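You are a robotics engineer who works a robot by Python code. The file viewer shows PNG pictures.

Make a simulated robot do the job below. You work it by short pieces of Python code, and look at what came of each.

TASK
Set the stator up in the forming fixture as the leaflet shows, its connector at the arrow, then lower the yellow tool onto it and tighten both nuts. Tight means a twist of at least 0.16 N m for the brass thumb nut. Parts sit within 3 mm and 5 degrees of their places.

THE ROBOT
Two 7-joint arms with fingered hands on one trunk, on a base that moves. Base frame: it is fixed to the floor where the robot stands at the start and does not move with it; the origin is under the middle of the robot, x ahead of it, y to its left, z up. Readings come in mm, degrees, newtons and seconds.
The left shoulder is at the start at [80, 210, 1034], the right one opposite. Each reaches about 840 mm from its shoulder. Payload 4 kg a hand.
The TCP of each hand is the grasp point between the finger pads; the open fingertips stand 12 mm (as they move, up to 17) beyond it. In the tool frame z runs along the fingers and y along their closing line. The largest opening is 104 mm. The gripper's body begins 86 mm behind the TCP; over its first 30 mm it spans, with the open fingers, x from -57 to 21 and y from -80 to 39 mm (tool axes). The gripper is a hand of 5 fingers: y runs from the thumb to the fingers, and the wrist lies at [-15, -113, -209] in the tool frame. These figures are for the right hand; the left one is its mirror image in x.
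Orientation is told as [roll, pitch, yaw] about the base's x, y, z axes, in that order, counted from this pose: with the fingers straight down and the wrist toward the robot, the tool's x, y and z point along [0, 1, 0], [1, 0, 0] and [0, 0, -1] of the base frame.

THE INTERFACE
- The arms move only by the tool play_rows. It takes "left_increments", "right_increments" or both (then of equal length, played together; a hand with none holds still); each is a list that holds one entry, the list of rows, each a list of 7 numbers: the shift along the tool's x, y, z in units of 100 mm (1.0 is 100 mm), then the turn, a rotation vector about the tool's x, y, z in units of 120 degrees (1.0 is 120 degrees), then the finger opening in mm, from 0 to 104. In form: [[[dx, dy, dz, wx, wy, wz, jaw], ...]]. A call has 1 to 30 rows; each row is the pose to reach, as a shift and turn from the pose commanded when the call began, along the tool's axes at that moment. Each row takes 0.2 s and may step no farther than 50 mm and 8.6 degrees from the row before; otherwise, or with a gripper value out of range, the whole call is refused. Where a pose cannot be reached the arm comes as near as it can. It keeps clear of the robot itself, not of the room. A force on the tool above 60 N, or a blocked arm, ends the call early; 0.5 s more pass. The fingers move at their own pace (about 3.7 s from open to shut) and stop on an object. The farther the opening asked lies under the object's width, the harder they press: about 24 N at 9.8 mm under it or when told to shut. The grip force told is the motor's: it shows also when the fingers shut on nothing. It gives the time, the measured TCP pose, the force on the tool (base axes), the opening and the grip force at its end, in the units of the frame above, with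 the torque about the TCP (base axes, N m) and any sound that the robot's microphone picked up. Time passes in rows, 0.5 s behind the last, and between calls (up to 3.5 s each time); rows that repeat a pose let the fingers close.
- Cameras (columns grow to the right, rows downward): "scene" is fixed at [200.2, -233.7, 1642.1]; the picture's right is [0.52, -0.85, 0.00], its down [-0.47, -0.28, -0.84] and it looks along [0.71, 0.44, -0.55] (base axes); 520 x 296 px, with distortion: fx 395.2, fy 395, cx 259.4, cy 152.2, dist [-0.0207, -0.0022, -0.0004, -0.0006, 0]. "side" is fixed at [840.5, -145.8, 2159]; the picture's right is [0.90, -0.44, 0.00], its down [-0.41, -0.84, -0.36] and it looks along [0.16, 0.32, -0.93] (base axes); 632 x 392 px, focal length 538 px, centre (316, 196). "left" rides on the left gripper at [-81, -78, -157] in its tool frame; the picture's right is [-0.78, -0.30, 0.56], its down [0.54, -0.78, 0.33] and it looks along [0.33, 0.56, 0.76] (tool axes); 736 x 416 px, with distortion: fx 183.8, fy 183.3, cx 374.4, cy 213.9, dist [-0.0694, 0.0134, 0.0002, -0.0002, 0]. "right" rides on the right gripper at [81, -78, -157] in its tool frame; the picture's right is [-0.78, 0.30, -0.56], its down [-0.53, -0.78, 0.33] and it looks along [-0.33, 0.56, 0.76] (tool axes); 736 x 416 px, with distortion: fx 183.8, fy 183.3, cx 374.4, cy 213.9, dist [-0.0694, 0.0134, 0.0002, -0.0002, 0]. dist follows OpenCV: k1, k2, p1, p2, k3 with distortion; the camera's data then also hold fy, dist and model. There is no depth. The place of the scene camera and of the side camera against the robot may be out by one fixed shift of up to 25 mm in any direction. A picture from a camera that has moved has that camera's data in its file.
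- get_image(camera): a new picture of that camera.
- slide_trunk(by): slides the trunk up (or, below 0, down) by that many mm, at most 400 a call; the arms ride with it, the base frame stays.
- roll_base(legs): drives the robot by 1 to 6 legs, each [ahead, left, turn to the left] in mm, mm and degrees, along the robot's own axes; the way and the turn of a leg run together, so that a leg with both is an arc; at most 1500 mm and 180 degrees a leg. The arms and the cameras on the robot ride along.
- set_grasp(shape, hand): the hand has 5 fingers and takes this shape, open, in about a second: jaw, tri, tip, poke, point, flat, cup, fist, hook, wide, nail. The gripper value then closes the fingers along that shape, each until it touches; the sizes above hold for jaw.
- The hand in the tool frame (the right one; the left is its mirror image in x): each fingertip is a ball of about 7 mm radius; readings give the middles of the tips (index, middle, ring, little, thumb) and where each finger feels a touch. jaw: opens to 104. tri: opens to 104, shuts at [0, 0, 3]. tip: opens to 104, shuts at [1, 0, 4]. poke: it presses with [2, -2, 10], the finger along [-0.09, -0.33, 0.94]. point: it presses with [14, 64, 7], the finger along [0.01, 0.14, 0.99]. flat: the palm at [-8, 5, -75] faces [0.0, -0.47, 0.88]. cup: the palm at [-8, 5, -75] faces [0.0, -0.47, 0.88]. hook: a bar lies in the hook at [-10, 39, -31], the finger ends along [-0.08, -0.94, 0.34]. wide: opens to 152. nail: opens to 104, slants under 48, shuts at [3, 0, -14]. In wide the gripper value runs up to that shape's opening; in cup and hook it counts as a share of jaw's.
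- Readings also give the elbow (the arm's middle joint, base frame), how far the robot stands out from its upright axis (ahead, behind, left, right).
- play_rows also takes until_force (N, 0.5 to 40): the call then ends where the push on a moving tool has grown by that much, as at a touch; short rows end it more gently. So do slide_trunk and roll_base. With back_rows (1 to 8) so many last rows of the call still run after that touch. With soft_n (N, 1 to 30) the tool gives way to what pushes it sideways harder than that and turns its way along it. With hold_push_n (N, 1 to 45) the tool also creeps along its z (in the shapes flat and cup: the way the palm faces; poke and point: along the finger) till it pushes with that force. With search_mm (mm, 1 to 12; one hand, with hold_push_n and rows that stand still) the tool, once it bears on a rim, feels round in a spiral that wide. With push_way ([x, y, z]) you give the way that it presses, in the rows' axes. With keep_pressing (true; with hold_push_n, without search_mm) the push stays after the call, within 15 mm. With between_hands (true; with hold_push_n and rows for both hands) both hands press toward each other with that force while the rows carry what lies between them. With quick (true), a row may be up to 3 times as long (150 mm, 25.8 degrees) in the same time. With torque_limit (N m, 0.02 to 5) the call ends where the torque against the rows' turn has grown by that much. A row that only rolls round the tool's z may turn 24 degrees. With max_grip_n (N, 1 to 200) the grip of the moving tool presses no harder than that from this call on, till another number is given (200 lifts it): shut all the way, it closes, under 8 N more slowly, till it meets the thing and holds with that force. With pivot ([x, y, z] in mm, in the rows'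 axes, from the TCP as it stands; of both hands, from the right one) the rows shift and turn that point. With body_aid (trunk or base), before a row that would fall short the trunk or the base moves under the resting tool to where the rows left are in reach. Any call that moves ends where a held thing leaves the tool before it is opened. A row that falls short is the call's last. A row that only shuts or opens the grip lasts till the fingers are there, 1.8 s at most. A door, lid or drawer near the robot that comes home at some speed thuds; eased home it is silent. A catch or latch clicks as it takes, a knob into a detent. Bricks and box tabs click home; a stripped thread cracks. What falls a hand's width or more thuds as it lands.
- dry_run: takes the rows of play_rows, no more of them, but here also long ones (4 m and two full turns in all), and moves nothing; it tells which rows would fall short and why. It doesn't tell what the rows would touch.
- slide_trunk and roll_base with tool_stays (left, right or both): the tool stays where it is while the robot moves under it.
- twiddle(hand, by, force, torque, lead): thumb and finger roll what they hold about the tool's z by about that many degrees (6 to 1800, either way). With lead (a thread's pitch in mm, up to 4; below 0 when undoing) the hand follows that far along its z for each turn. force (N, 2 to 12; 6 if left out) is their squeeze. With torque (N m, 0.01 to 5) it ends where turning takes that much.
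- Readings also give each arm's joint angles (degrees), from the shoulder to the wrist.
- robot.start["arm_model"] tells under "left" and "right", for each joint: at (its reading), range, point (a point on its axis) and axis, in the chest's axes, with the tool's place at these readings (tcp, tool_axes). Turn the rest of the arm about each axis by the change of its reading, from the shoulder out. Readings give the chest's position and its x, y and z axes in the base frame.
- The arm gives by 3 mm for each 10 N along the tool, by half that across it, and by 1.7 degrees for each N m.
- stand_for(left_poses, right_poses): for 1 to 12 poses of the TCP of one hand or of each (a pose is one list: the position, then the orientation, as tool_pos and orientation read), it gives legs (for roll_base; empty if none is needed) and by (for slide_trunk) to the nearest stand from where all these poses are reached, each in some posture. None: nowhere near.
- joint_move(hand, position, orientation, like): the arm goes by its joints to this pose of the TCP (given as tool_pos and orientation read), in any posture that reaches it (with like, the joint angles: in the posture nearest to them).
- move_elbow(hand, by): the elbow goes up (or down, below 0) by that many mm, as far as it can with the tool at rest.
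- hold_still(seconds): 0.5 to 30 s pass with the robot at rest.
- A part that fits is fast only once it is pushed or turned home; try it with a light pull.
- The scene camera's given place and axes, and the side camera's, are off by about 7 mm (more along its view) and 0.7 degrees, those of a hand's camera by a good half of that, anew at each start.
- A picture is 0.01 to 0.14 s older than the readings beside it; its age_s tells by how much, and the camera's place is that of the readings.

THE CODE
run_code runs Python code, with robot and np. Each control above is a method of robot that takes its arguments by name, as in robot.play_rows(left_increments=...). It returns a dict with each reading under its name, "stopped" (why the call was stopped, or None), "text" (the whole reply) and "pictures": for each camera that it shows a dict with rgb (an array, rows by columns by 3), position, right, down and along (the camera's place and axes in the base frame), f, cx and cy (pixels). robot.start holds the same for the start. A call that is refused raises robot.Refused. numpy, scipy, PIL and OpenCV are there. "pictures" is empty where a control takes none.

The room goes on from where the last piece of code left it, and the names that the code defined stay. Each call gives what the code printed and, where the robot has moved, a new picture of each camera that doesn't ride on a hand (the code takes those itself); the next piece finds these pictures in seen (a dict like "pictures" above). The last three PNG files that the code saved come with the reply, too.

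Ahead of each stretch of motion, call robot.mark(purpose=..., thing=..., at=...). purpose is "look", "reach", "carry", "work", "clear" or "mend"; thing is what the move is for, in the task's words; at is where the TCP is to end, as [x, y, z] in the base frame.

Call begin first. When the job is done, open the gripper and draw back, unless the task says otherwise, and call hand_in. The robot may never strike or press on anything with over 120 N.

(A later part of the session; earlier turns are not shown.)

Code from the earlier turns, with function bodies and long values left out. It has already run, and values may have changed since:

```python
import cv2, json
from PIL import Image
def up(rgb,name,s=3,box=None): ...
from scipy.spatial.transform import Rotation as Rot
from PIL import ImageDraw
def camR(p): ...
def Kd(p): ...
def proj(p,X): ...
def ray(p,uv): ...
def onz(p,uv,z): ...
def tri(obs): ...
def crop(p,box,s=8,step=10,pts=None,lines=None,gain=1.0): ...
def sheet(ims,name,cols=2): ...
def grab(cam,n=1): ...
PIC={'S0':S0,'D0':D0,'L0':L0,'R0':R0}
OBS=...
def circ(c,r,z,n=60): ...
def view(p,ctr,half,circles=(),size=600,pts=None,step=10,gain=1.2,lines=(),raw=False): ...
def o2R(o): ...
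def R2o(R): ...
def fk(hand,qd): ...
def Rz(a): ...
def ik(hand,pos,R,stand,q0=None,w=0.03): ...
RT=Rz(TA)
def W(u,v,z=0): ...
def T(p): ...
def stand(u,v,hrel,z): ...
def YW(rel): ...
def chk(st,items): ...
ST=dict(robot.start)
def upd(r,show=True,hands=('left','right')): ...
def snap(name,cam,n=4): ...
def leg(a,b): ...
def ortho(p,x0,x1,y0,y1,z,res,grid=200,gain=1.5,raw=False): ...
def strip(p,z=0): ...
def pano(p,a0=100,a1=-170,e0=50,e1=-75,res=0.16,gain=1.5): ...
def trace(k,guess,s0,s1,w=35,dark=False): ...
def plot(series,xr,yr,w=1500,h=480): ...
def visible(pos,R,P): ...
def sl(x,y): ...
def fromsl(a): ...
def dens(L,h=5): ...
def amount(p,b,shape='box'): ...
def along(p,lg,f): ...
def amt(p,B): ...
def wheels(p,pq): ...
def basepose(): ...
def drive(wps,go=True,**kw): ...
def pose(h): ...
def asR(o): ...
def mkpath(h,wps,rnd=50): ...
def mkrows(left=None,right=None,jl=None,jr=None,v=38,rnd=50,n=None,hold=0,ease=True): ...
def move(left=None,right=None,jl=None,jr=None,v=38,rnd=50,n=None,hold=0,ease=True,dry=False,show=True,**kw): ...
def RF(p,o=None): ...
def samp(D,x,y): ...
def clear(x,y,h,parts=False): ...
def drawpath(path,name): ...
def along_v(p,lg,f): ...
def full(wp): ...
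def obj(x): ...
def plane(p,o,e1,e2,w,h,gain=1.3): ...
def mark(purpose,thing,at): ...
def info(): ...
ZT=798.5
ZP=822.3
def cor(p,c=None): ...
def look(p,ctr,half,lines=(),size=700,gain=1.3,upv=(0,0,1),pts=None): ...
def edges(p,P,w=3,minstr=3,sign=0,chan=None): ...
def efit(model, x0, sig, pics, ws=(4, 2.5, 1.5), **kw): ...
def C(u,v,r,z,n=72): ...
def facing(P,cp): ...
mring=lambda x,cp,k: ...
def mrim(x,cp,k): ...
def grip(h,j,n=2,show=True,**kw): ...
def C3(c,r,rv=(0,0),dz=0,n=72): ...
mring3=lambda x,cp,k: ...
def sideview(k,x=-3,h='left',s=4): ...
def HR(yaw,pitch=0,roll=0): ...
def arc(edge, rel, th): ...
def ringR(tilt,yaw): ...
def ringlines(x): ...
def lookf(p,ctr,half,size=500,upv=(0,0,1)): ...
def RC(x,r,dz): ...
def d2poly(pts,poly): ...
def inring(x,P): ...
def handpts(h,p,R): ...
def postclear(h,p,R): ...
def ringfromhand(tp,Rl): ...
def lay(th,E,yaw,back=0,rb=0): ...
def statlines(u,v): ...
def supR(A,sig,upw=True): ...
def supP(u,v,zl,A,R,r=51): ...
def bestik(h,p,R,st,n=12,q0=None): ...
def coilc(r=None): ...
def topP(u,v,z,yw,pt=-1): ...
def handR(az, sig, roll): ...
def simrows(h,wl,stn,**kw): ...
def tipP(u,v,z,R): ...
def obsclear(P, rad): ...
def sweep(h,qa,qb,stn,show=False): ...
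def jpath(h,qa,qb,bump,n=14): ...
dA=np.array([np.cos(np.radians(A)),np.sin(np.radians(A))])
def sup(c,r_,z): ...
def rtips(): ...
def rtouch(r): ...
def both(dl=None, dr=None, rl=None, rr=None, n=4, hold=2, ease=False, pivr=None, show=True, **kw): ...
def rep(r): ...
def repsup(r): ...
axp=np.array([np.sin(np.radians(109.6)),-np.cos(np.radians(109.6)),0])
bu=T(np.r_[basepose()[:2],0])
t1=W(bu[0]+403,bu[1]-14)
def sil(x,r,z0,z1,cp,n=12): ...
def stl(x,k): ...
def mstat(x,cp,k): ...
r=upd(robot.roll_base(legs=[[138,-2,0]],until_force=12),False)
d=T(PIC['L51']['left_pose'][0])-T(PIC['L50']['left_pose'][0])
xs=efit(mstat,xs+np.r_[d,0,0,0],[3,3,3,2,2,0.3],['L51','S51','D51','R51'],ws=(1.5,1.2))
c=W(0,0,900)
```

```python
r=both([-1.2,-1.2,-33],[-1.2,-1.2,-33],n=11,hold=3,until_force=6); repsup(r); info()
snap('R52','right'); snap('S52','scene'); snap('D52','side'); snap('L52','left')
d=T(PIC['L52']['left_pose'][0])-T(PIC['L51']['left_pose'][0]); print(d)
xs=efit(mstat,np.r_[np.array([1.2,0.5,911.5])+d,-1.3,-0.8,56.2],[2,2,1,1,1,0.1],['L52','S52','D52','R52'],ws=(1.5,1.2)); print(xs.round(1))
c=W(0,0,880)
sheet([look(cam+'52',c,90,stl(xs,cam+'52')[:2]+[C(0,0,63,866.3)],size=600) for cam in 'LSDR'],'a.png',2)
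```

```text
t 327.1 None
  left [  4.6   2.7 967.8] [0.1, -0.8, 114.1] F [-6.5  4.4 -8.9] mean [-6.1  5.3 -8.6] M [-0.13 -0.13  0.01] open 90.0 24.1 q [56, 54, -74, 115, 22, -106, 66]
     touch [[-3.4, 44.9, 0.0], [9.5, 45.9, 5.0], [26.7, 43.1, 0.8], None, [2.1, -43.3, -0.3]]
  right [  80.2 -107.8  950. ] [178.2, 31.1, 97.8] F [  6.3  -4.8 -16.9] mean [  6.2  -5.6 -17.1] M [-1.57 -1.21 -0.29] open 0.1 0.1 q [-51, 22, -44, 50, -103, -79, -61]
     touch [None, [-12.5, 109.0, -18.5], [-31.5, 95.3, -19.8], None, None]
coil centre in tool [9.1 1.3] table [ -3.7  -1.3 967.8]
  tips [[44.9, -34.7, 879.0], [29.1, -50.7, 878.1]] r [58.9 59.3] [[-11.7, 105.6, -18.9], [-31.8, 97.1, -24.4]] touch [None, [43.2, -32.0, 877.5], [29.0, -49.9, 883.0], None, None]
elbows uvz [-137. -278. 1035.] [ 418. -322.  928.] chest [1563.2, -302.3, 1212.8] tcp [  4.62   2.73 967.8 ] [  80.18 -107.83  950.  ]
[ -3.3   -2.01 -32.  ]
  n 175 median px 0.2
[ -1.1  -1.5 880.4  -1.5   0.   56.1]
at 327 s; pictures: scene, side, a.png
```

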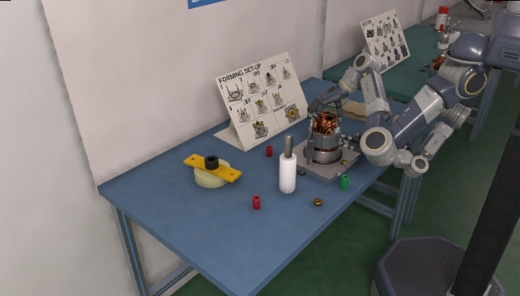

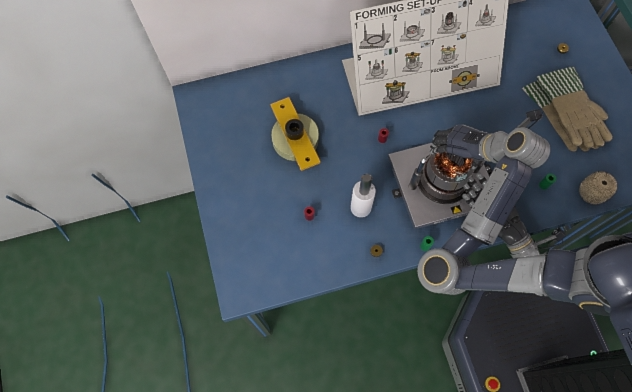

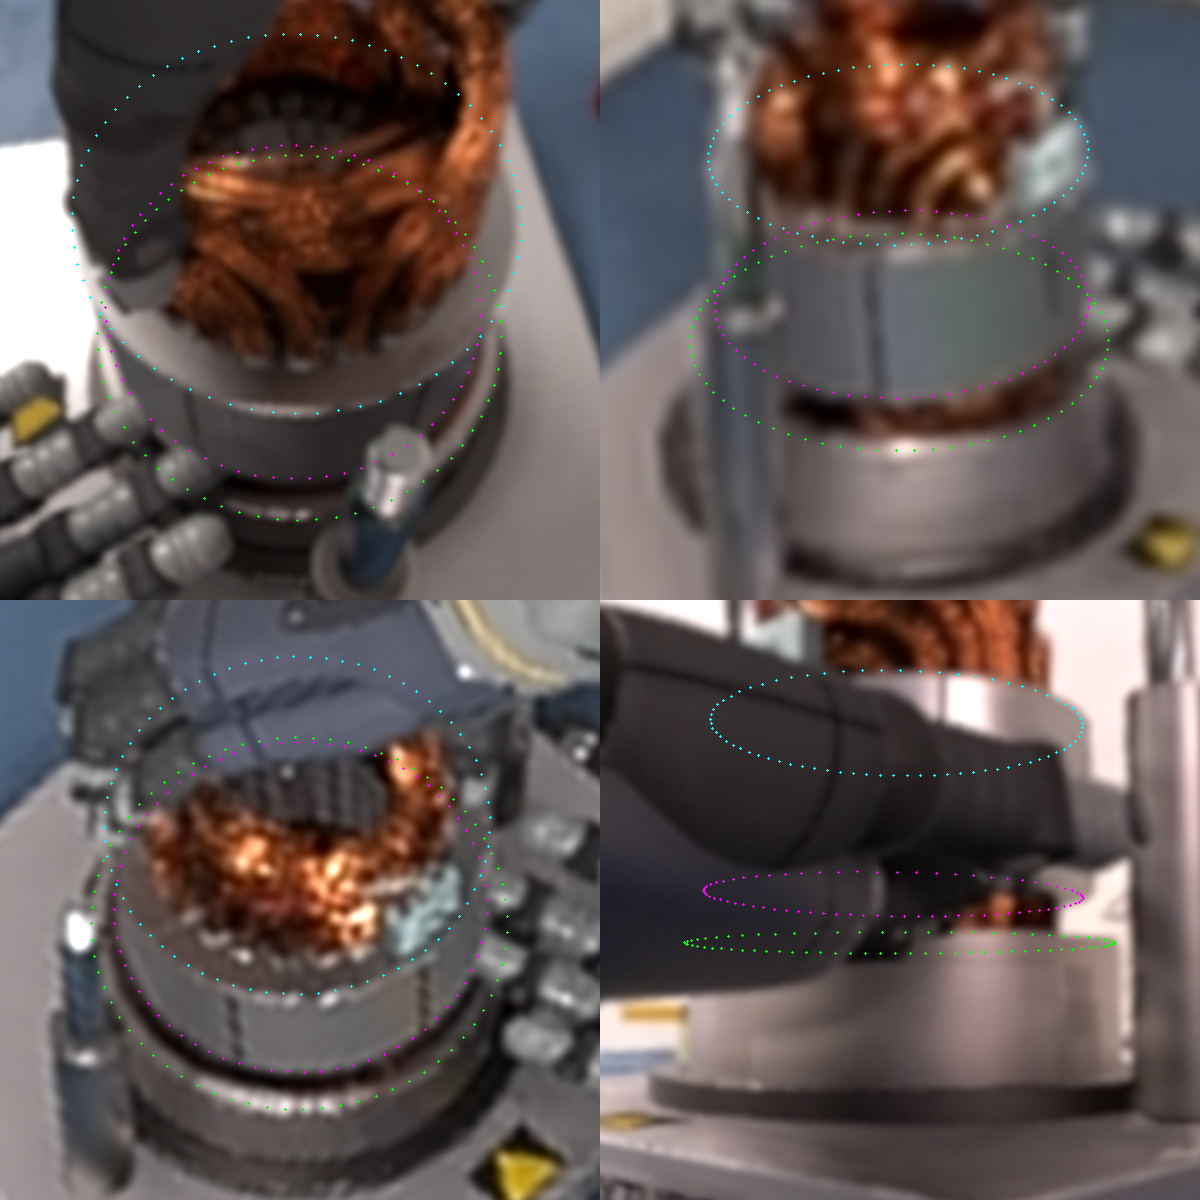

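```python
ax=np.array([dA[1],-dA[0],0])
def rotd(piv,deg): tp=T(pose('left')[0]); return Rot.from_rotvec(np.radians(deg)*ax).apply(tp-piv)+piv-tp
sh=np.array([0.7,0.7,-4]); r=both(rotd(np.array([35,-40,882.]),6.5)+sh,sh,rl=ax*6.5,n=8,hold=3); repsup(r)
def stshots(n,x0,half=90):
    global xs
    for cam,nm in zip('RSDL',('right','scene','side','left')): snap(cam+str(n),nm)
    xs=efit(mstat,np.r_[x0,56.2],[2,2,2,2,2,0.1],[cam+str(n) for cam in 'LSDR'],ws=(1.5,1.2)); print(xs.round(1))
    sheet([look(cam+str(n),W(0,0,880),half,stl(xs,cam+str(n))[:2]+[C(0,0,63,866.3)],size=600) for cam in 'LSDR'],'a.png',2)
stshots(53,[0,0,870,-6.3,-4.8])
```

```text
t 329.8 None
  left [  0.1  11.3 960.9] [-0.6, 5.4, 114.1] F [-7.6  7.6 -3.4] mean [-7.7  7.3 -3.6] M [-0.2  -0.12  0.07] open 89.9 24.2 q [55, 55, -69, 109, 28, -105, 62]
     touch [[-4.2, 46.0, 0.6], [9.6, 47.0, 5.0], [27.8, 43.4, -0.2], None, [2.3, -41.9, 0.7]]
  right [  79.9 -106.6  947.7] [178.4, 30.5, 98.1] F [  4.8  -5.4 -12.7] mean [  5.9  -5.7 -13. ] M [-1.39 -1.06 -0.17] open 0.1 0.1 q [-51, 23, -44, 48, -104, -80, -60]
     touch [None, [-12.6, 104.5, -21.0], [-32.8, 96.7, -24.3], None, None]
coil centre in tool [8.5 2.5] table [ -8.4   8.6 960.6]
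  tips [[44.0, -32.9, 877.5], [27.5, -49.1, 877.1]] r [66.8 67.9] [[-11.7, 105.6, -18.9], [-32.6, 97.0, -23.9]] touch [None, [43.8, -35.1, 876.3], [27.4, -49.6, 876.9], None, None]
  n 146 median px 0.21
[  0.7  -0.5 870.4  -7.3  -5.1  56.6]
at 330 s; pictures: scene, side, a.png
```

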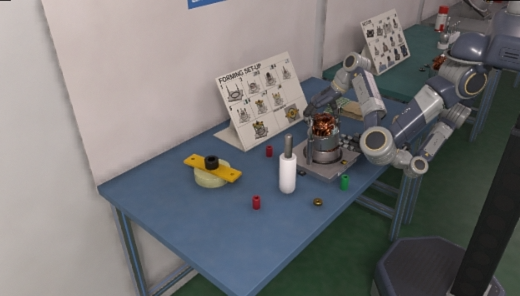

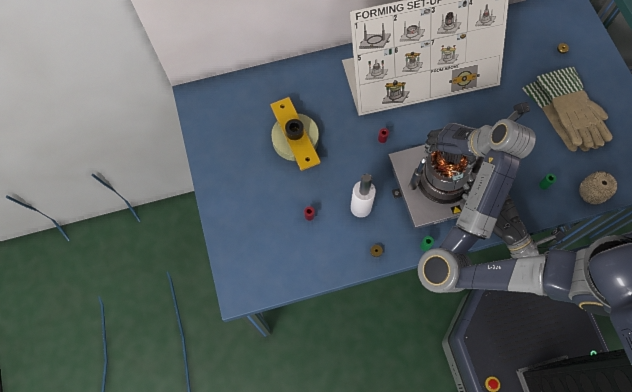

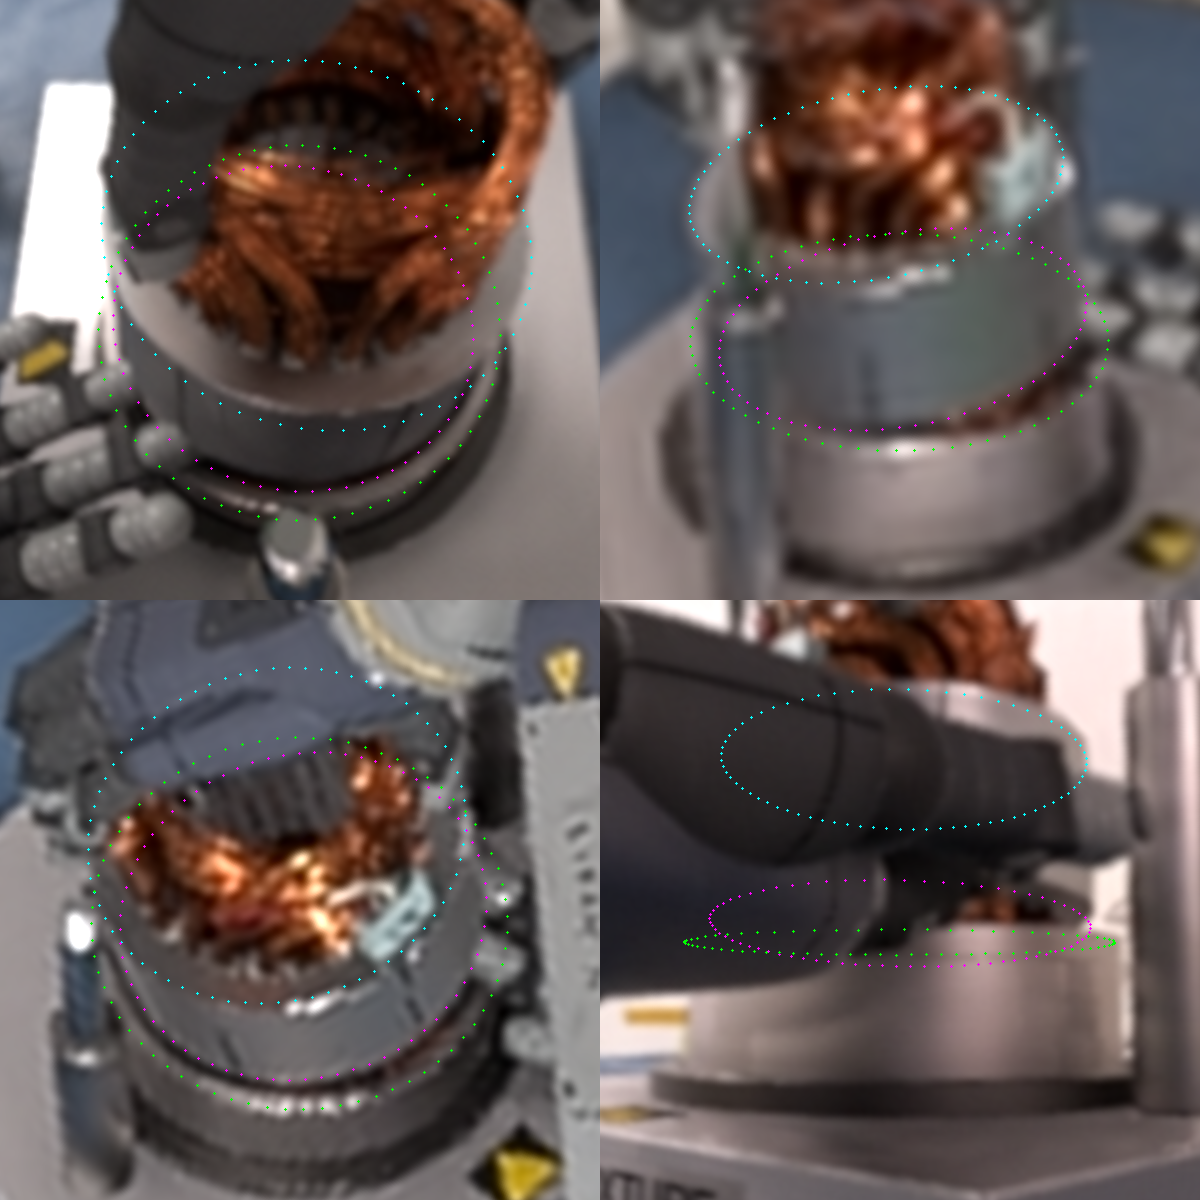

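```python
r=both([*(-10*dA),-1.5],None,rl=ax*2.5,n=5,hold=3); repsup(r)
stshots(54,[0,0,871,-8,-6.5])
```

```text
t 331.9 None
  left [ -5.4  16.5 957.1] [-1.0, 8.6, 114.2] F [-3.4  1.3 -4.2] mean [-3.   1.9 -5.2] M [-0.4  -0.26  0.07] open 89.8 24.0 q [55, 56, -68, 105, 32, -104, 61]
     touch [[-3.8, 44.3, -0.2], [10.0, 46.2, 5.4], [27.0, 43.9, 0.2], None, [1.6, -42.7, 0.5]]
  right [  79.7 -106.2  948.1] [178.7, 30.1, 98.4] F [  3.2  -2.1 -14.1] mean [  3.3  -3.1 -13.8] M [-1.26 -0.97 -0.09] open 0.1 0.2 q [-52, 23, -44, 48, -104, -80, -59]
     touch [None, [-11.0, 103.5, -20.5], [-32.8, 95.9, -20.7], None, None]
coil centre in tool [10.9  1.5] table [-15.2  11.6 956.7]
  tips [[43.1, -32.2, 878.6], [27.0, -47.7, 876.8]] r [72.9 72.8] [[-11.7, 105.6, -18.9], [-32.0, 98.2, -24.8]] touch [None, [44.6, -34.5, 878.2], [26.1, -48.0, 881.5], None, None]
  n 155 median px 0.25
[  0.8   0.6 869.4 -10.3  -8.5  56.8]
at 332 s; pictures: scene, side, a.png
```

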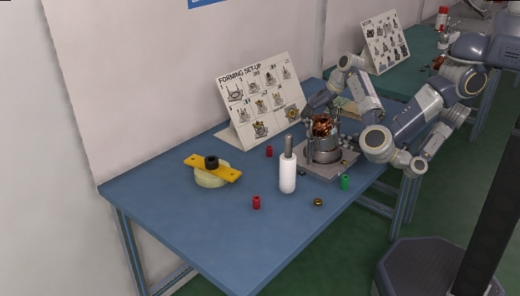

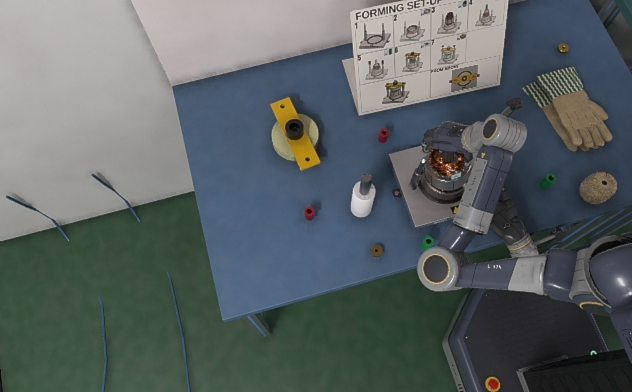

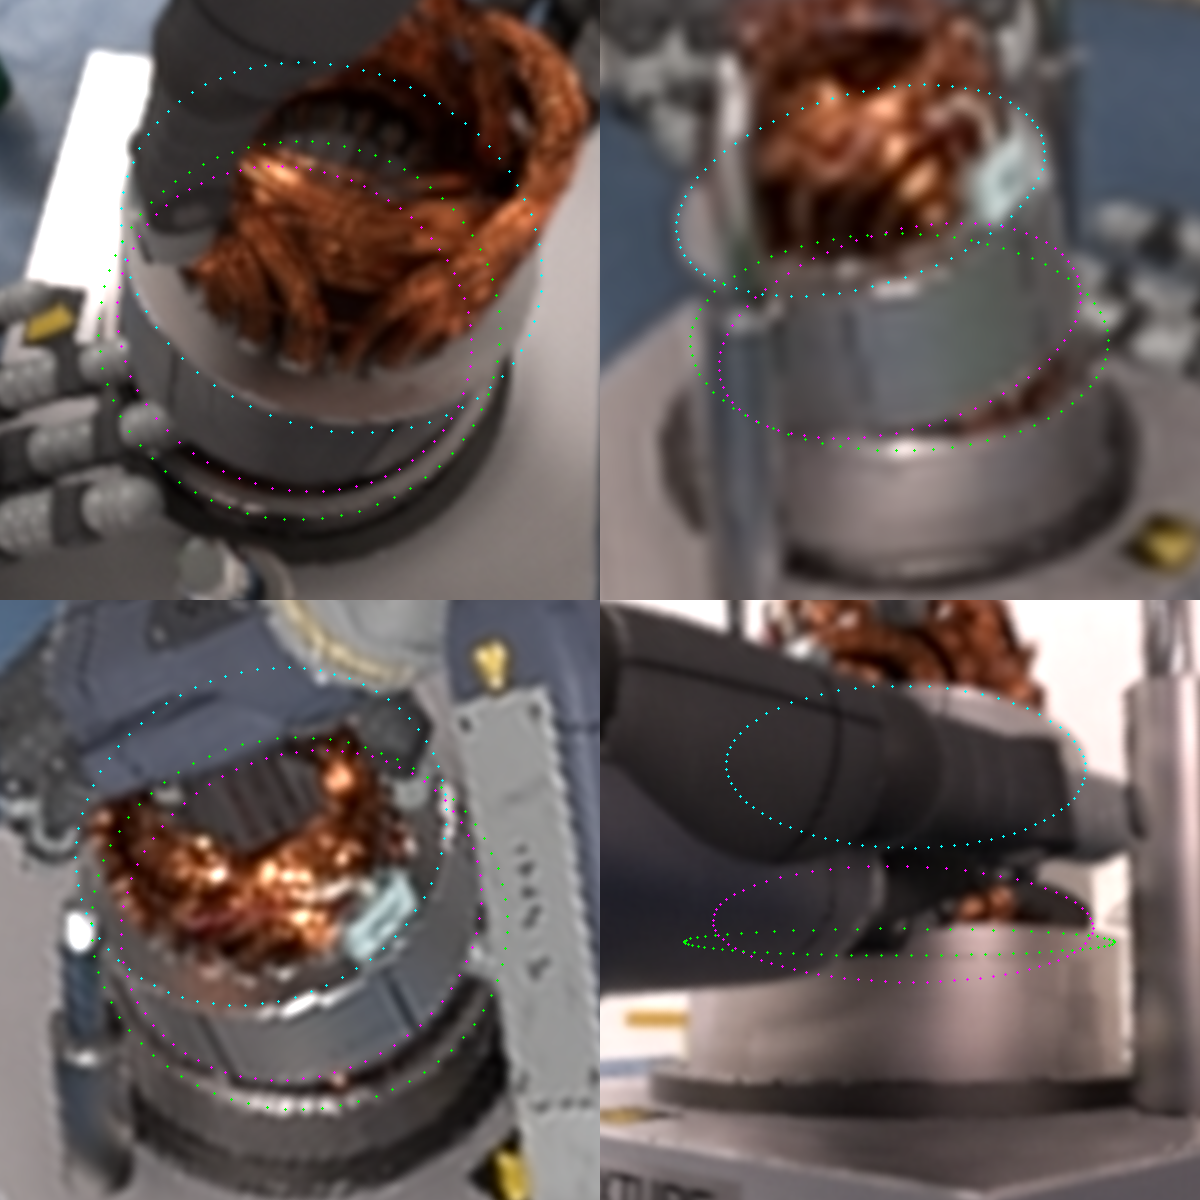

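```python
r=both([*(-8.5*dA),2.5],[*(1*dA),-9],rr=-axp*1.5,n=6,hold=3); repsup(r)
```

```text
t 334.2 None
  left [ -8.2  21.3 959. ] [-1.2, 8.4, 113.9] F [ 2.  -3.3 -7.2] mean [ 1.7 -4.1 -7.3] M [-0.25 -0.18 -0.02] open 88.8 24.4 q [55, 56, -67, 104, 32, -103, 60]
     touch [[-4.6, 41.5, -0.7], [10.2, 44.1, 4.1], [26.3, 39.8, 1.3], None, [2.5, -44.9, 0.3]]
  right [  81.2 -105.4  948.9] [179.0, 30.0, 98.7] F [ 3.4 -1.6 -8.1] mean [ 2.5 -1.2 -8.4] M [-0.62 -0.54 -0.12] open 0.1 0.0 q [-52, 23, -44, 47, -104, -80, -58]
     touch [None, [-11.0, 103.9, -14.6], [-32.0, 96.1, -18.6], None, None]
coil centre in tool [ 8.8 -1.1] table [-14.9  15.4 959. ]
  tips [[44.0, -31.6, 879.6], [27.7, -46.7, 879.2]] r [75.4 75.4] [[-11.7, 105.6, -18.9], [-32.1, 97.9, -23.4]] touch [None, [44.4, -30.7, 884.1], [27.5, -45.9, 884.3], None, None]
at 334 s; pictures: scene, side
```

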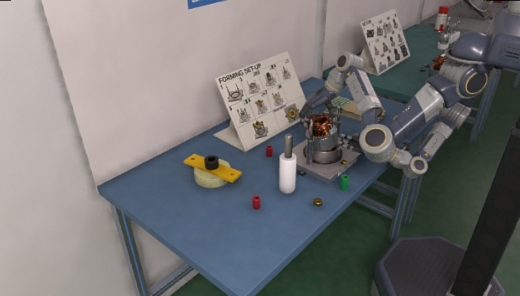

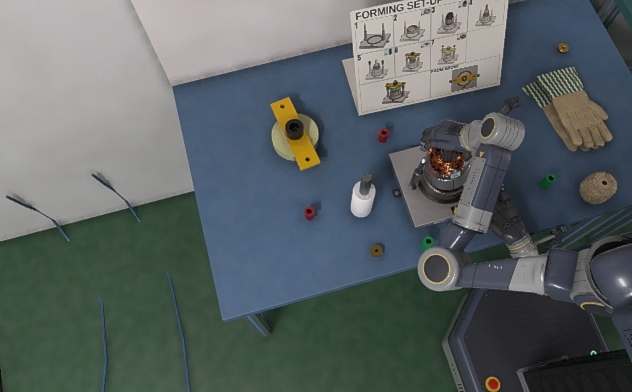

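```python
r=both([*(-3.5*dA),0.5],[*(2*dA),-6],n=3,hold=0,show=False)
r=both(None,[*(32*dA),0],n=5,hold=2); repsup(r)
stshots(55,[0,0,868,-8,-7])
```

```text
t 336.9 None
  left [ -9.   21.6 958.1] [-1.1, 7.9, 113.7] F [ 5.6 -8.5 -8.5] mean [ 5.4 -8.4 -8.5] M [0.03 0.04 0.04] open 88.5 24.2 q [55, 56, -68, 104, 31, -102, 60]
     touch [[-4.8, 40.5, 0.8], [9.8, 42.2, 4.9], [25.8, 38.1, 0.9], None, [1.2, -47.0, -3.5]]
  right [ 103.  -131.8  947.6] [179.7, 28.7, 99.2] F [-0.2  0.5  0.1] mean [0.4 0.1 0. ] M [ 0.03 -0.   -0.01] open 0.1 0.0 q [-50, 18, -45, 52, -107, -82, -58]
     touch None
coil centre in tool [ 7.3 -2.7] table [-13.6  15.3 958.3]
  tips [[65.3, -55.8, 877.1], [48.9, -72.9, 880.9]] r [106.2 108.1] [[-10.6, 107.7, -21.4], [-31.8, 96.5, -23.1]] touch []
  n 136 median px 0.21
[  0.5   2.7 868.3  -7.6  -9.   56.1]
at 337 s; pictures: scene, side, a.png
```

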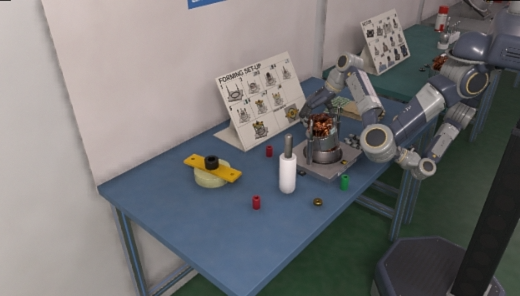

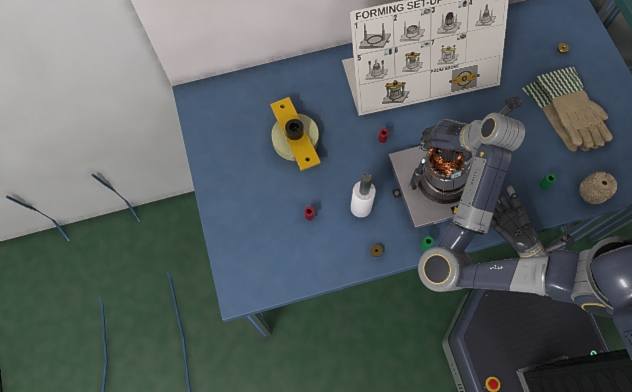

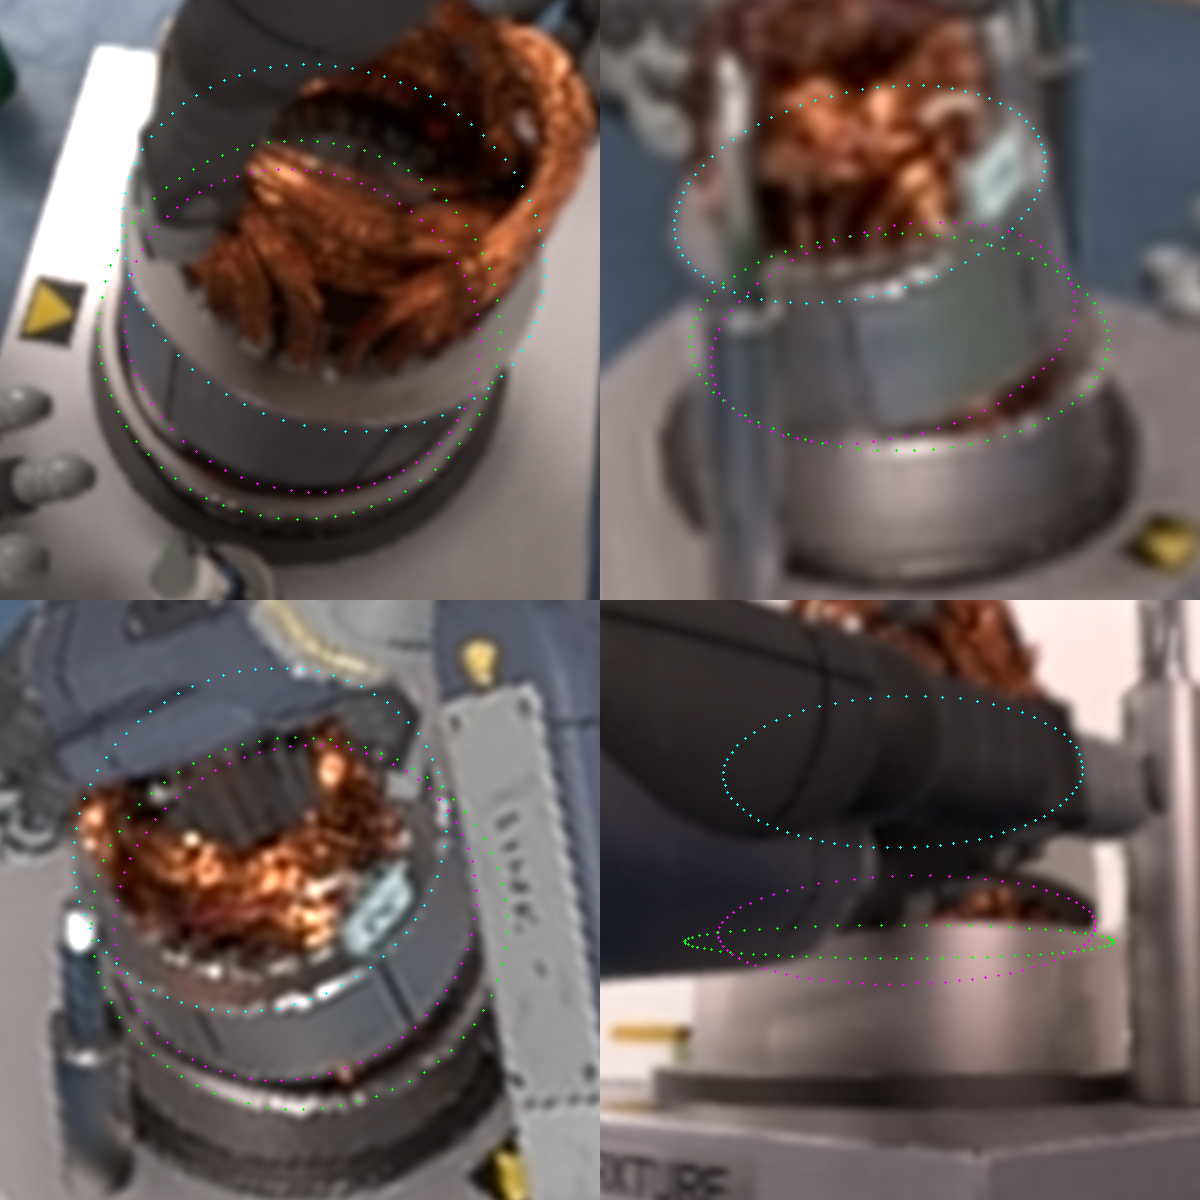

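```python
r=both([20,-20.5,-18.5],None,rl=-ax*9,n=10,hold=3); coilc()
stshots(56,[0,0,857,0,0])
```

```text
t 339.6 None
  left [  7.1   5.8 948.1] [0.0, -1.8, 114.0] F [-3.1  3.2  5.1] mean [-1.9  3.   5.4] M [-0.05  0.04  0.05] open 87.5 24.9 q [58, 52, -77, 113, 18, -102, 66]
     touch [[-4.2, 41.7, 1.8], [9.5, 45.1, 3.5], [27.1, 42.3, 0.3], None, [2.3, -44.4, -1.3]]
  right [ 102.6 -131.5  947.4] [179.7, 28.7, 99.2] F [-0.6  0.3 -0.3] mean [ 0.  -0.4  0.1] M [-0.02 -0.03 -0.05] open 0.1 0.0 q [-50, 18, -45, 52, -107, -82, -59]
     touch None
coil centre in tool [11.9 -0.2] table [ -2.7  -1.  948.1]
  n 129 median px 0.24
[ -0.8  -0.3 860.   -1.4   0.7  56.2]
at 340 s; pictures: scene, side, a.png
```

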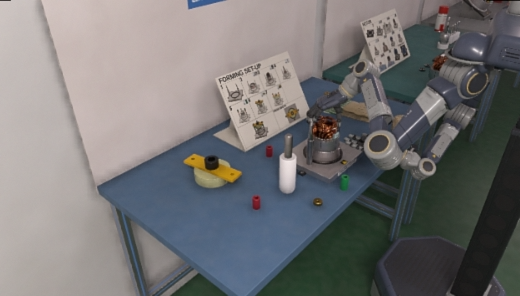

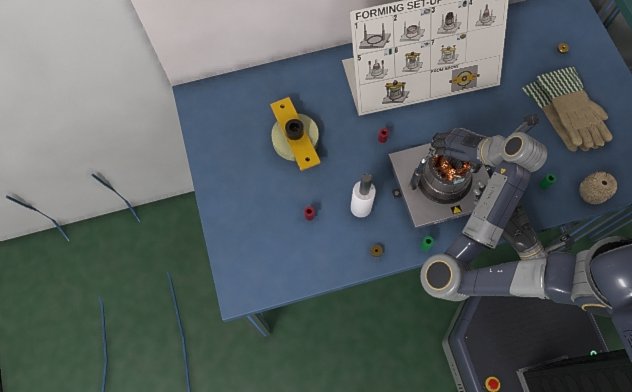

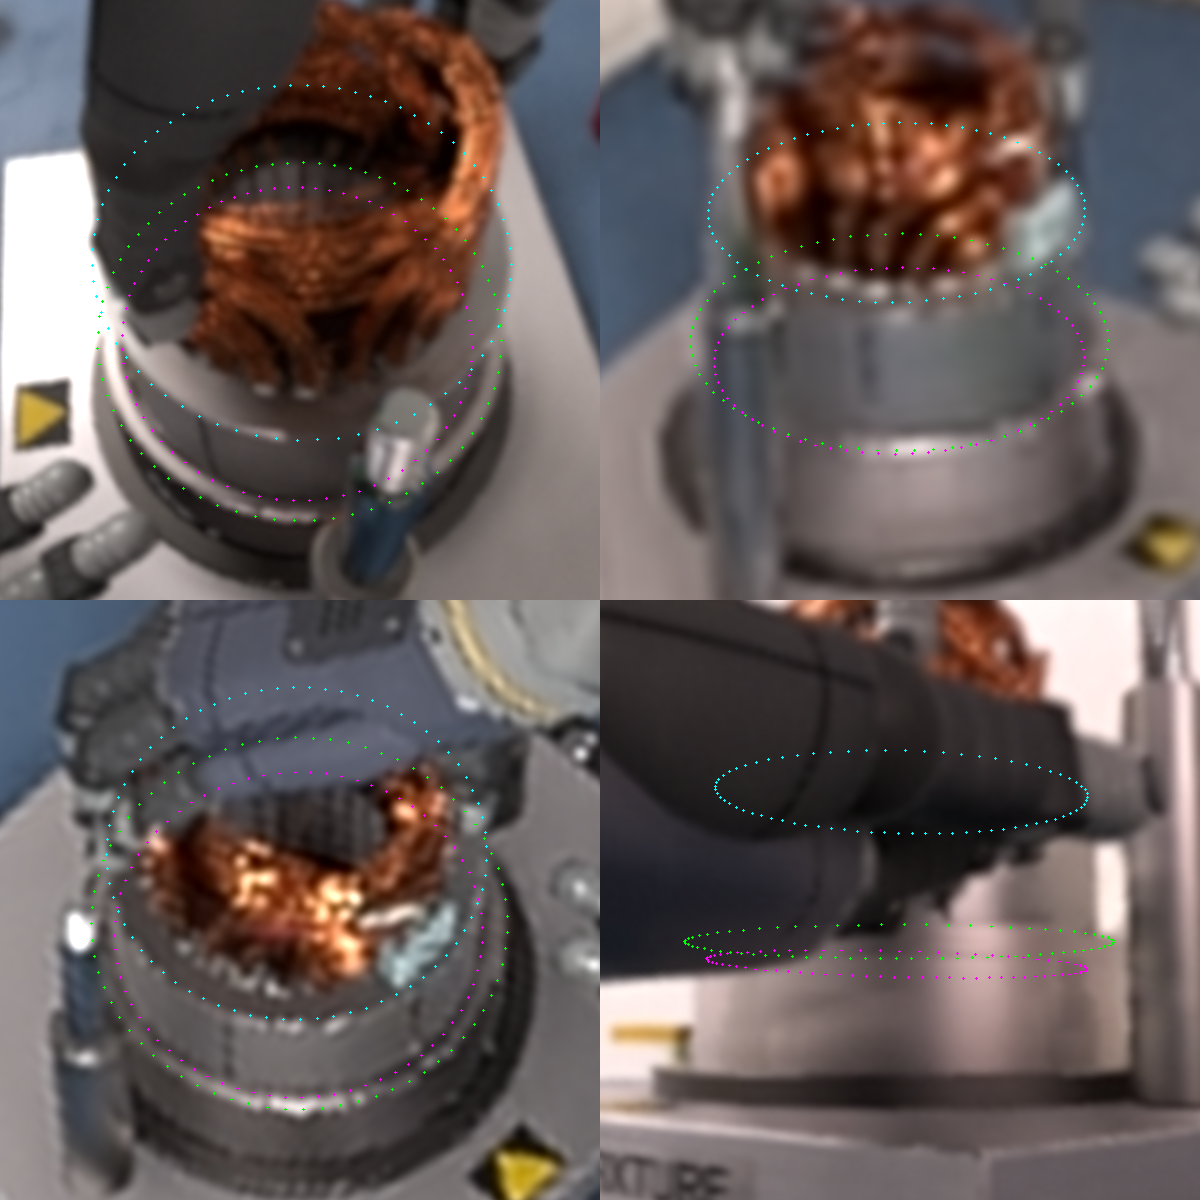

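```python
def unwrap(k,u,v,r_,a0,a1,z0,z1,s=6):
    a=np.radians(np.arange(a0,a1,1/s)); z=np.arange(z1,z0,-1/s); AA,ZZ=np.meshgrid(a,z)
    P=W(u,v,0)+np.c_[r_*np.cos(AA.ravel()),r_*np.sin(AA.ravel()),ZZ.ravel()]@RT.T
    uv=proj(cor(PIC[k]),P).reshape(*AA.shape,2).astype('f4')
    im=Image.fromarray(np.clip(cv2.remap(PIC[k]['rgbf'].astype('f4'),uv[...,0],uv[...,1],cv2.INTER_CUBIC)*1.25,0,255).astype('u1')); dr=ImageDraw.Draw(im)
    for t in range(int(a0),int(a1),10): x=(t-a0)*s; dr.line([x,0,x,12],fill='cyan'); dr.text((x+2,12),str(t),fill='cyan'); dr.line([x,30*s,x,30*s+8],fill='cyan')
    return im
sheet([unwrap('D56',0,0,55,190,310,870,940),unwrap('S56',0,0,55,190,310,870,940),unwrap('L56',0,0,56,300,420,870,940),unwrap('D45',-404.5,-113,55,200,320,842,912),unwrap('S41',-550.3,3.7,55,170,290,842,912),unwrap('R46',-403.5,-112,55,240,360,842,912)],'a.png',2)
sheet([plane(PIC[k],W(-30,-62,ZP),RT@[60,0,0],RT@[0,-60,0],360,360,1.2) for k in('L56','R33','D56','L32')],'b.png',4)
```

```text
at 340 s; pictures: a.png, b.png
```

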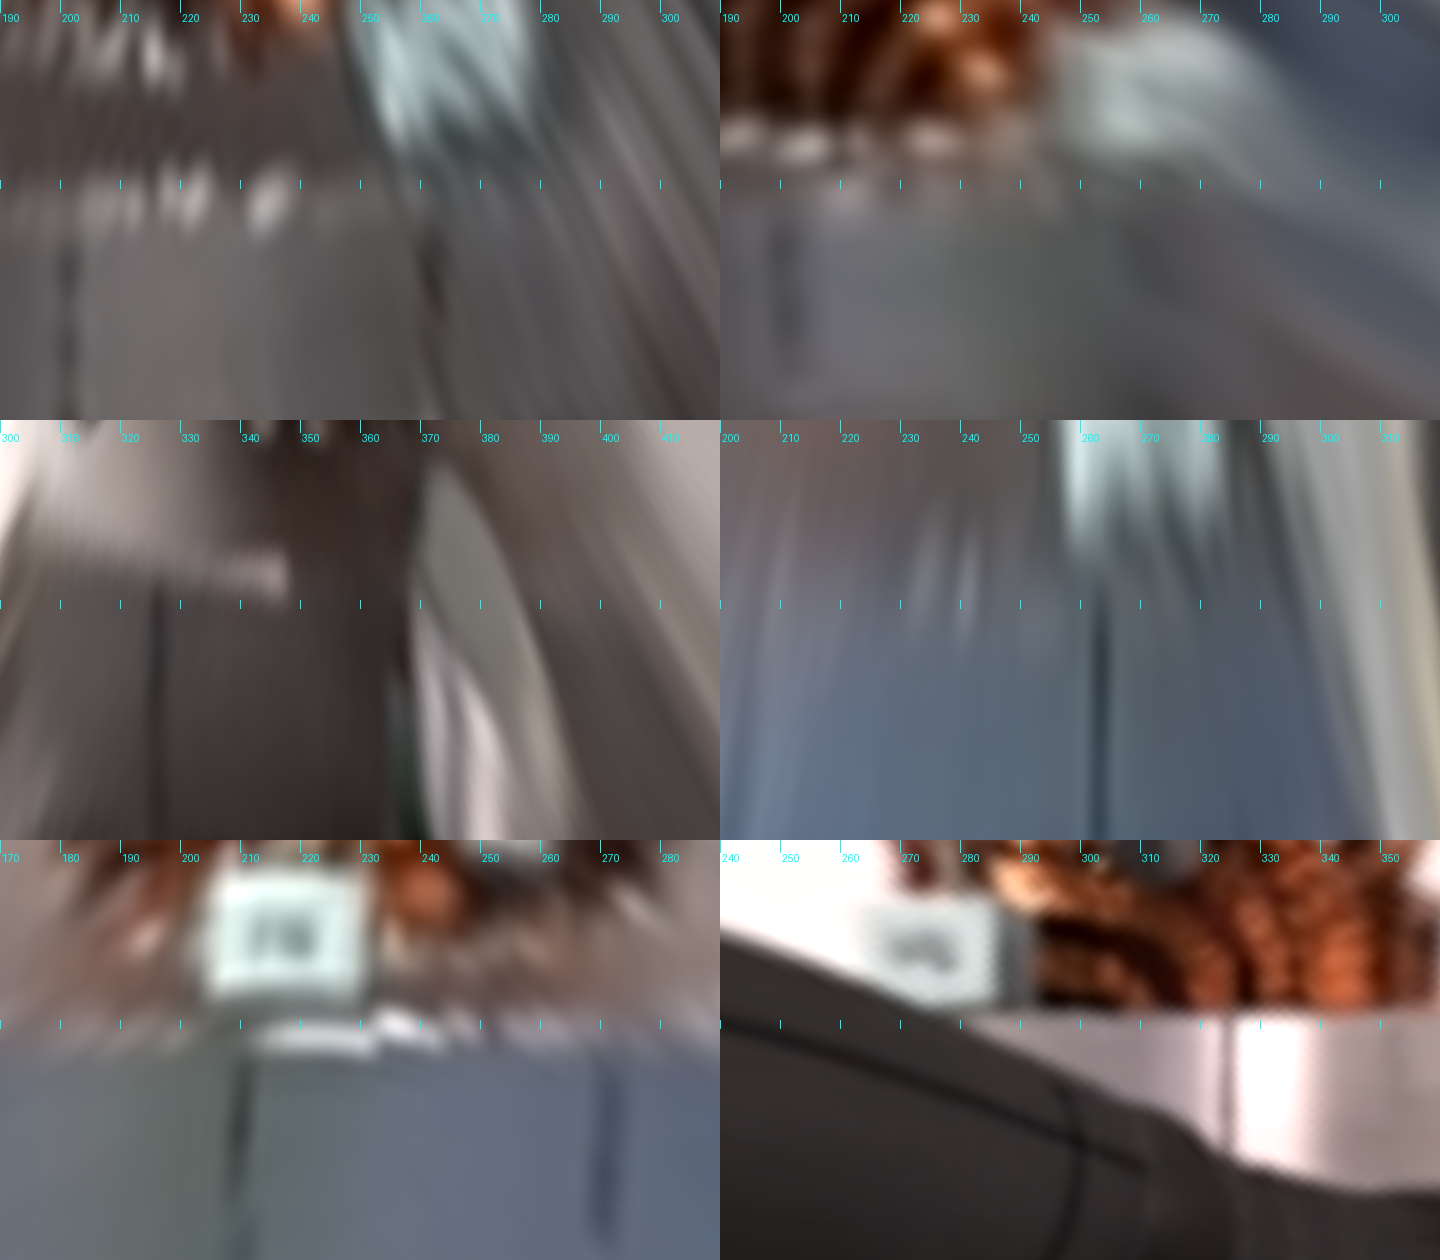

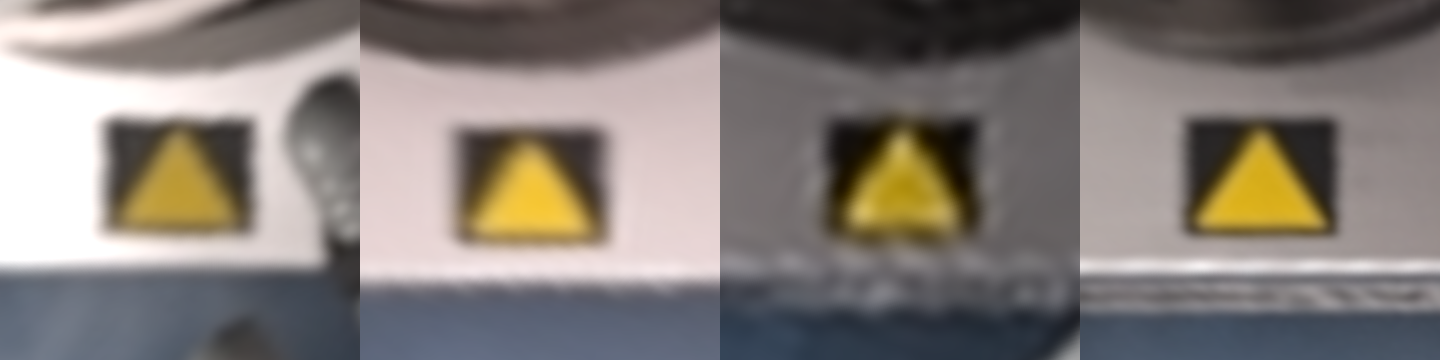

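```python
sheet([unwrap('L45',-404.5,-113,56,300,420,842,912),unwrap('L52',-1,-1,56,300,420,890,960)],'a.png',2)
def obsclear(P,rad):
    d=[np.hypot(max(-198-P[1],0),max(P[2]-ZT,0))]
    for u,v,r_,z in OBS: d.append(np.hypot(max(np.hypot(P[0]-u,P[1]-v)-r_,0),max(P[2]-z,0)))
    return min(d)-rad
OBS=[(88,0,10,1002),(-88,0,10,1002),(-234,-14,27,1011),(258,-86,13,849),(-105,-158,13,849),(371,-141,42,872),(0,0,63,965),(430,100,120,830)]
b=basepose(); stn=(b[0],b[1],b[2],ST['chest position'][2]+160)
qc=np.array(ST['right_joint angles'])
for yw in(20,0):
  for q0 in([20,60,-60,95,30,-90,0],[0,40,-60,100,10,-90,0]):
    qe,e,pts=ik('right',W(300,-90,1000),HR(yw,0),stn,np.array(q0,float)); print(yw,qe.round(),round(e,1),T(pts[3]).round(),np.round(sweep('right',qc,qe,stn)))
wr=jpath('right',qc,qe,[0]*7,10)
chk(stn,[('mand','left',W(-234,-14,985),YW(35)),('mand up','left',W(-234,-14,1165),YW(35)),('mand mid','left',W(-100,-70,1165),YW(20)),('mand over','left',W(0,0,1165),YW(0)),('mand in','left',W(0,0,1009),YW(0))])
```

```text
20 [ 23.  -0. -57. 113.  -9. -77.  13.] 0.1 [ 502. -414. 1073.] [20. 66. 44.]
20 [ 13.  -0. -47. 113.  -9. -77.  13.] 0.0 [ 502. -414. 1073.] [20. 65. 43.]
0 [ 22.   6. -69. 111. -20. -87.  44.] 0.1 [ 519. -378. 1074.] [26. 70. 21.]
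0 [  9.   4. -53. 111. -22. -86.  42.] 0.0 [ 509. -389. 1073.] [24. 64. 21.]
   tcp [ 152.  -92. 1097.] tip [ 102.  -27. 1030.] wrist [ 163. -308.  998.] elbow [ 451. -333. 1082.] 25
   tcp [ 199.  -62. 1080.] tip [ 136.   -4. 1017.] wrist [ 170. -291. 1020.] elbow [ 462. -334. 1080.] 31
   tcp [ 241.  -44. 1058.] tip [ 167.   13. 1007.] wrist [ 180. -274. 1042.] elbow [ 472. -338. 1079.] 60
   tcp [ 276.  -37. 1034.] tip [ 196.   23. 1000.] wrist [ 193. -258. 1065.] elbow [ 481. -342. 1078.] 90
   tcp [ 301.  -38. 1012.] tip [222.  30. 996.] wrist [ 208. -243. 1089.] elbow [ 490. -348. 1076.] 105
   tcp [317. -46. 994.] tip [246.  32. 994.] wrist [ 225. -230. 1113.] elbow [ 497. -355. 1075.] 107
   tcp [323. -57. 982.] tip [266.  32. 996.] wrist [ 245. -219. 1137.] elbow [ 502. -363. 1075.] 117
   tcp [321. -69. 978.] tip [ 285.   28. 1000.] wrist [ 267. -211. 1162.] elbow [ 506. -371. 1074.] 135
   tcp [312. -80. 984.] tip [ 299.   22. 1007.] wrist [ 290. -205. 1186.] elbow [ 508. -380. 1073.] 144
   tcp [ 300.  -90. 1000.] tip [ 311.   14. 1018.] wrist [ 315. -203. 1209.] elbow [ 509. -389. 1073.] 154
mand       left [ 69.  26. -36.  84.  13. -68.   5.] err 0.0 elbow [ -41. -363. 1097.]
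mand up    left [ 71.  50. -40.  95.  28. -95.  16.] err 0.0 elbow [-141. -333. 1171.]
mand mid   left [  71.   37.  -43.  121.   29. -107.   14.] err 0.0 elbow [ -94. -352. 1127.]
mand over  left [ 58.  46. -51. 114.  37. -99.  17.] err 0.0 elbow [-113. -297. 1157.]
mand in    left [ 52.  12. -39. 105.  14. -78.  -9.] err 0.0 elbow [  27. -376. 1077.]
at 340 s; pictures: a.png
```

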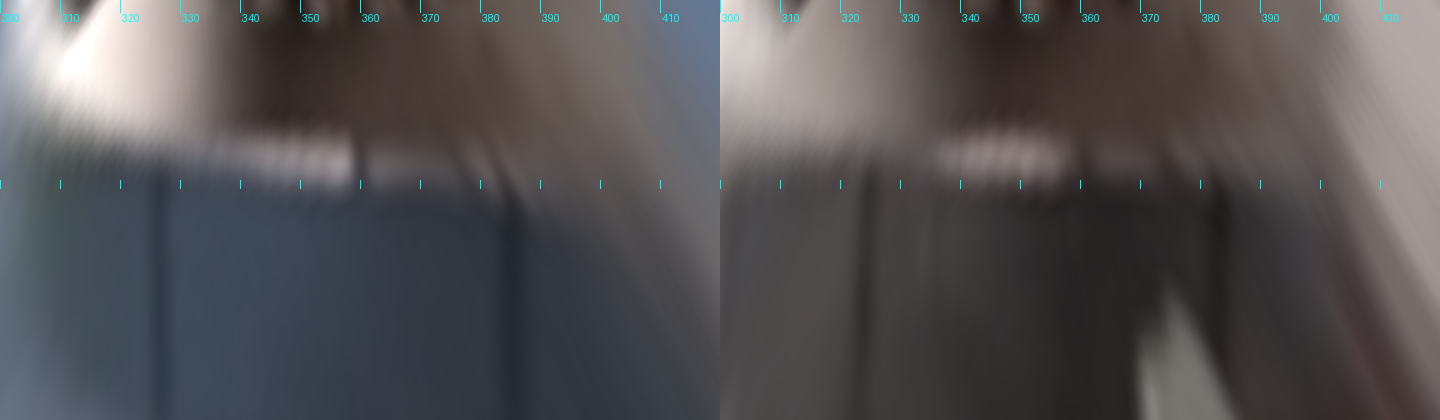

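```python
mark('clear','stator',pose('left')[0]+[0,0,160])
r=grip('left',104,n=1,show=False); rep(r)
r=upd(robot.slide_trunk(by=160),False); rep(r); info()
for cam,nm in zip('RSDL',('right','scene','side','left')): snap(cam+'57',nm)
sheet([look(cam+'57',W(0,0,890),100,[C(0,0,56,910),C(0,0,63,866.3)],size=600) for cam in 'LSDR'],'a.png',2)
```

```text
t 341.2 None
  left [  6.9   6.  948.3] [0.0, -1.8, 114.1] F [-1.2  0.8 -0.3] mean [-0.1 -0.1 -0.4] M [-0.04 -0.01  0.04] open 103.2 0.1 q [58, 52, -77, 113, 18, -102, 66]
     touch [[-5.0, 42.4, -8.5], None, None, None, None]
  right [ 102.7 -131.5  947.5] [179.7, 28.7, 99.2] F [ 0.8 -0.4 -0.5] mean [ 0.1  0.2 -0.2] M [ 0.01 -0.02  0.  ] open 0.1 0.1 q [-50, 18, -45, 52, -107, -82, -59]
     touch None
t 343.7 None
  left [   6.8    4.8 1107.9] [0.0, -1.8, 114.2] F [ 0.8 -0.3 -0.3] mean None M [-0.02 -0.   -0.01] open 103.8 0.0 q [58, 52, -78, 113, 18, -102, 66]
     touch None
  right [ 102.4 -130.7 1106.5] [179.7, 28.7, 99.2] F [-0.5  0.5 -0.1] mean None M [0.05 0.01 0.01] open 0.1 0.1 q [-50, 18, -46, 52, -107, -82, -59]
     touch None
elbows uvz [-136. -283. 1185.] [ 435. -335. 1082.] chest [1564.0, -303.5, 1372.0] tcp [   6.78    4.84 1107.9 ] [ 102.43 -130.68 1106.5 ]
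at 344 s; pictures: scene, side, a.png
```

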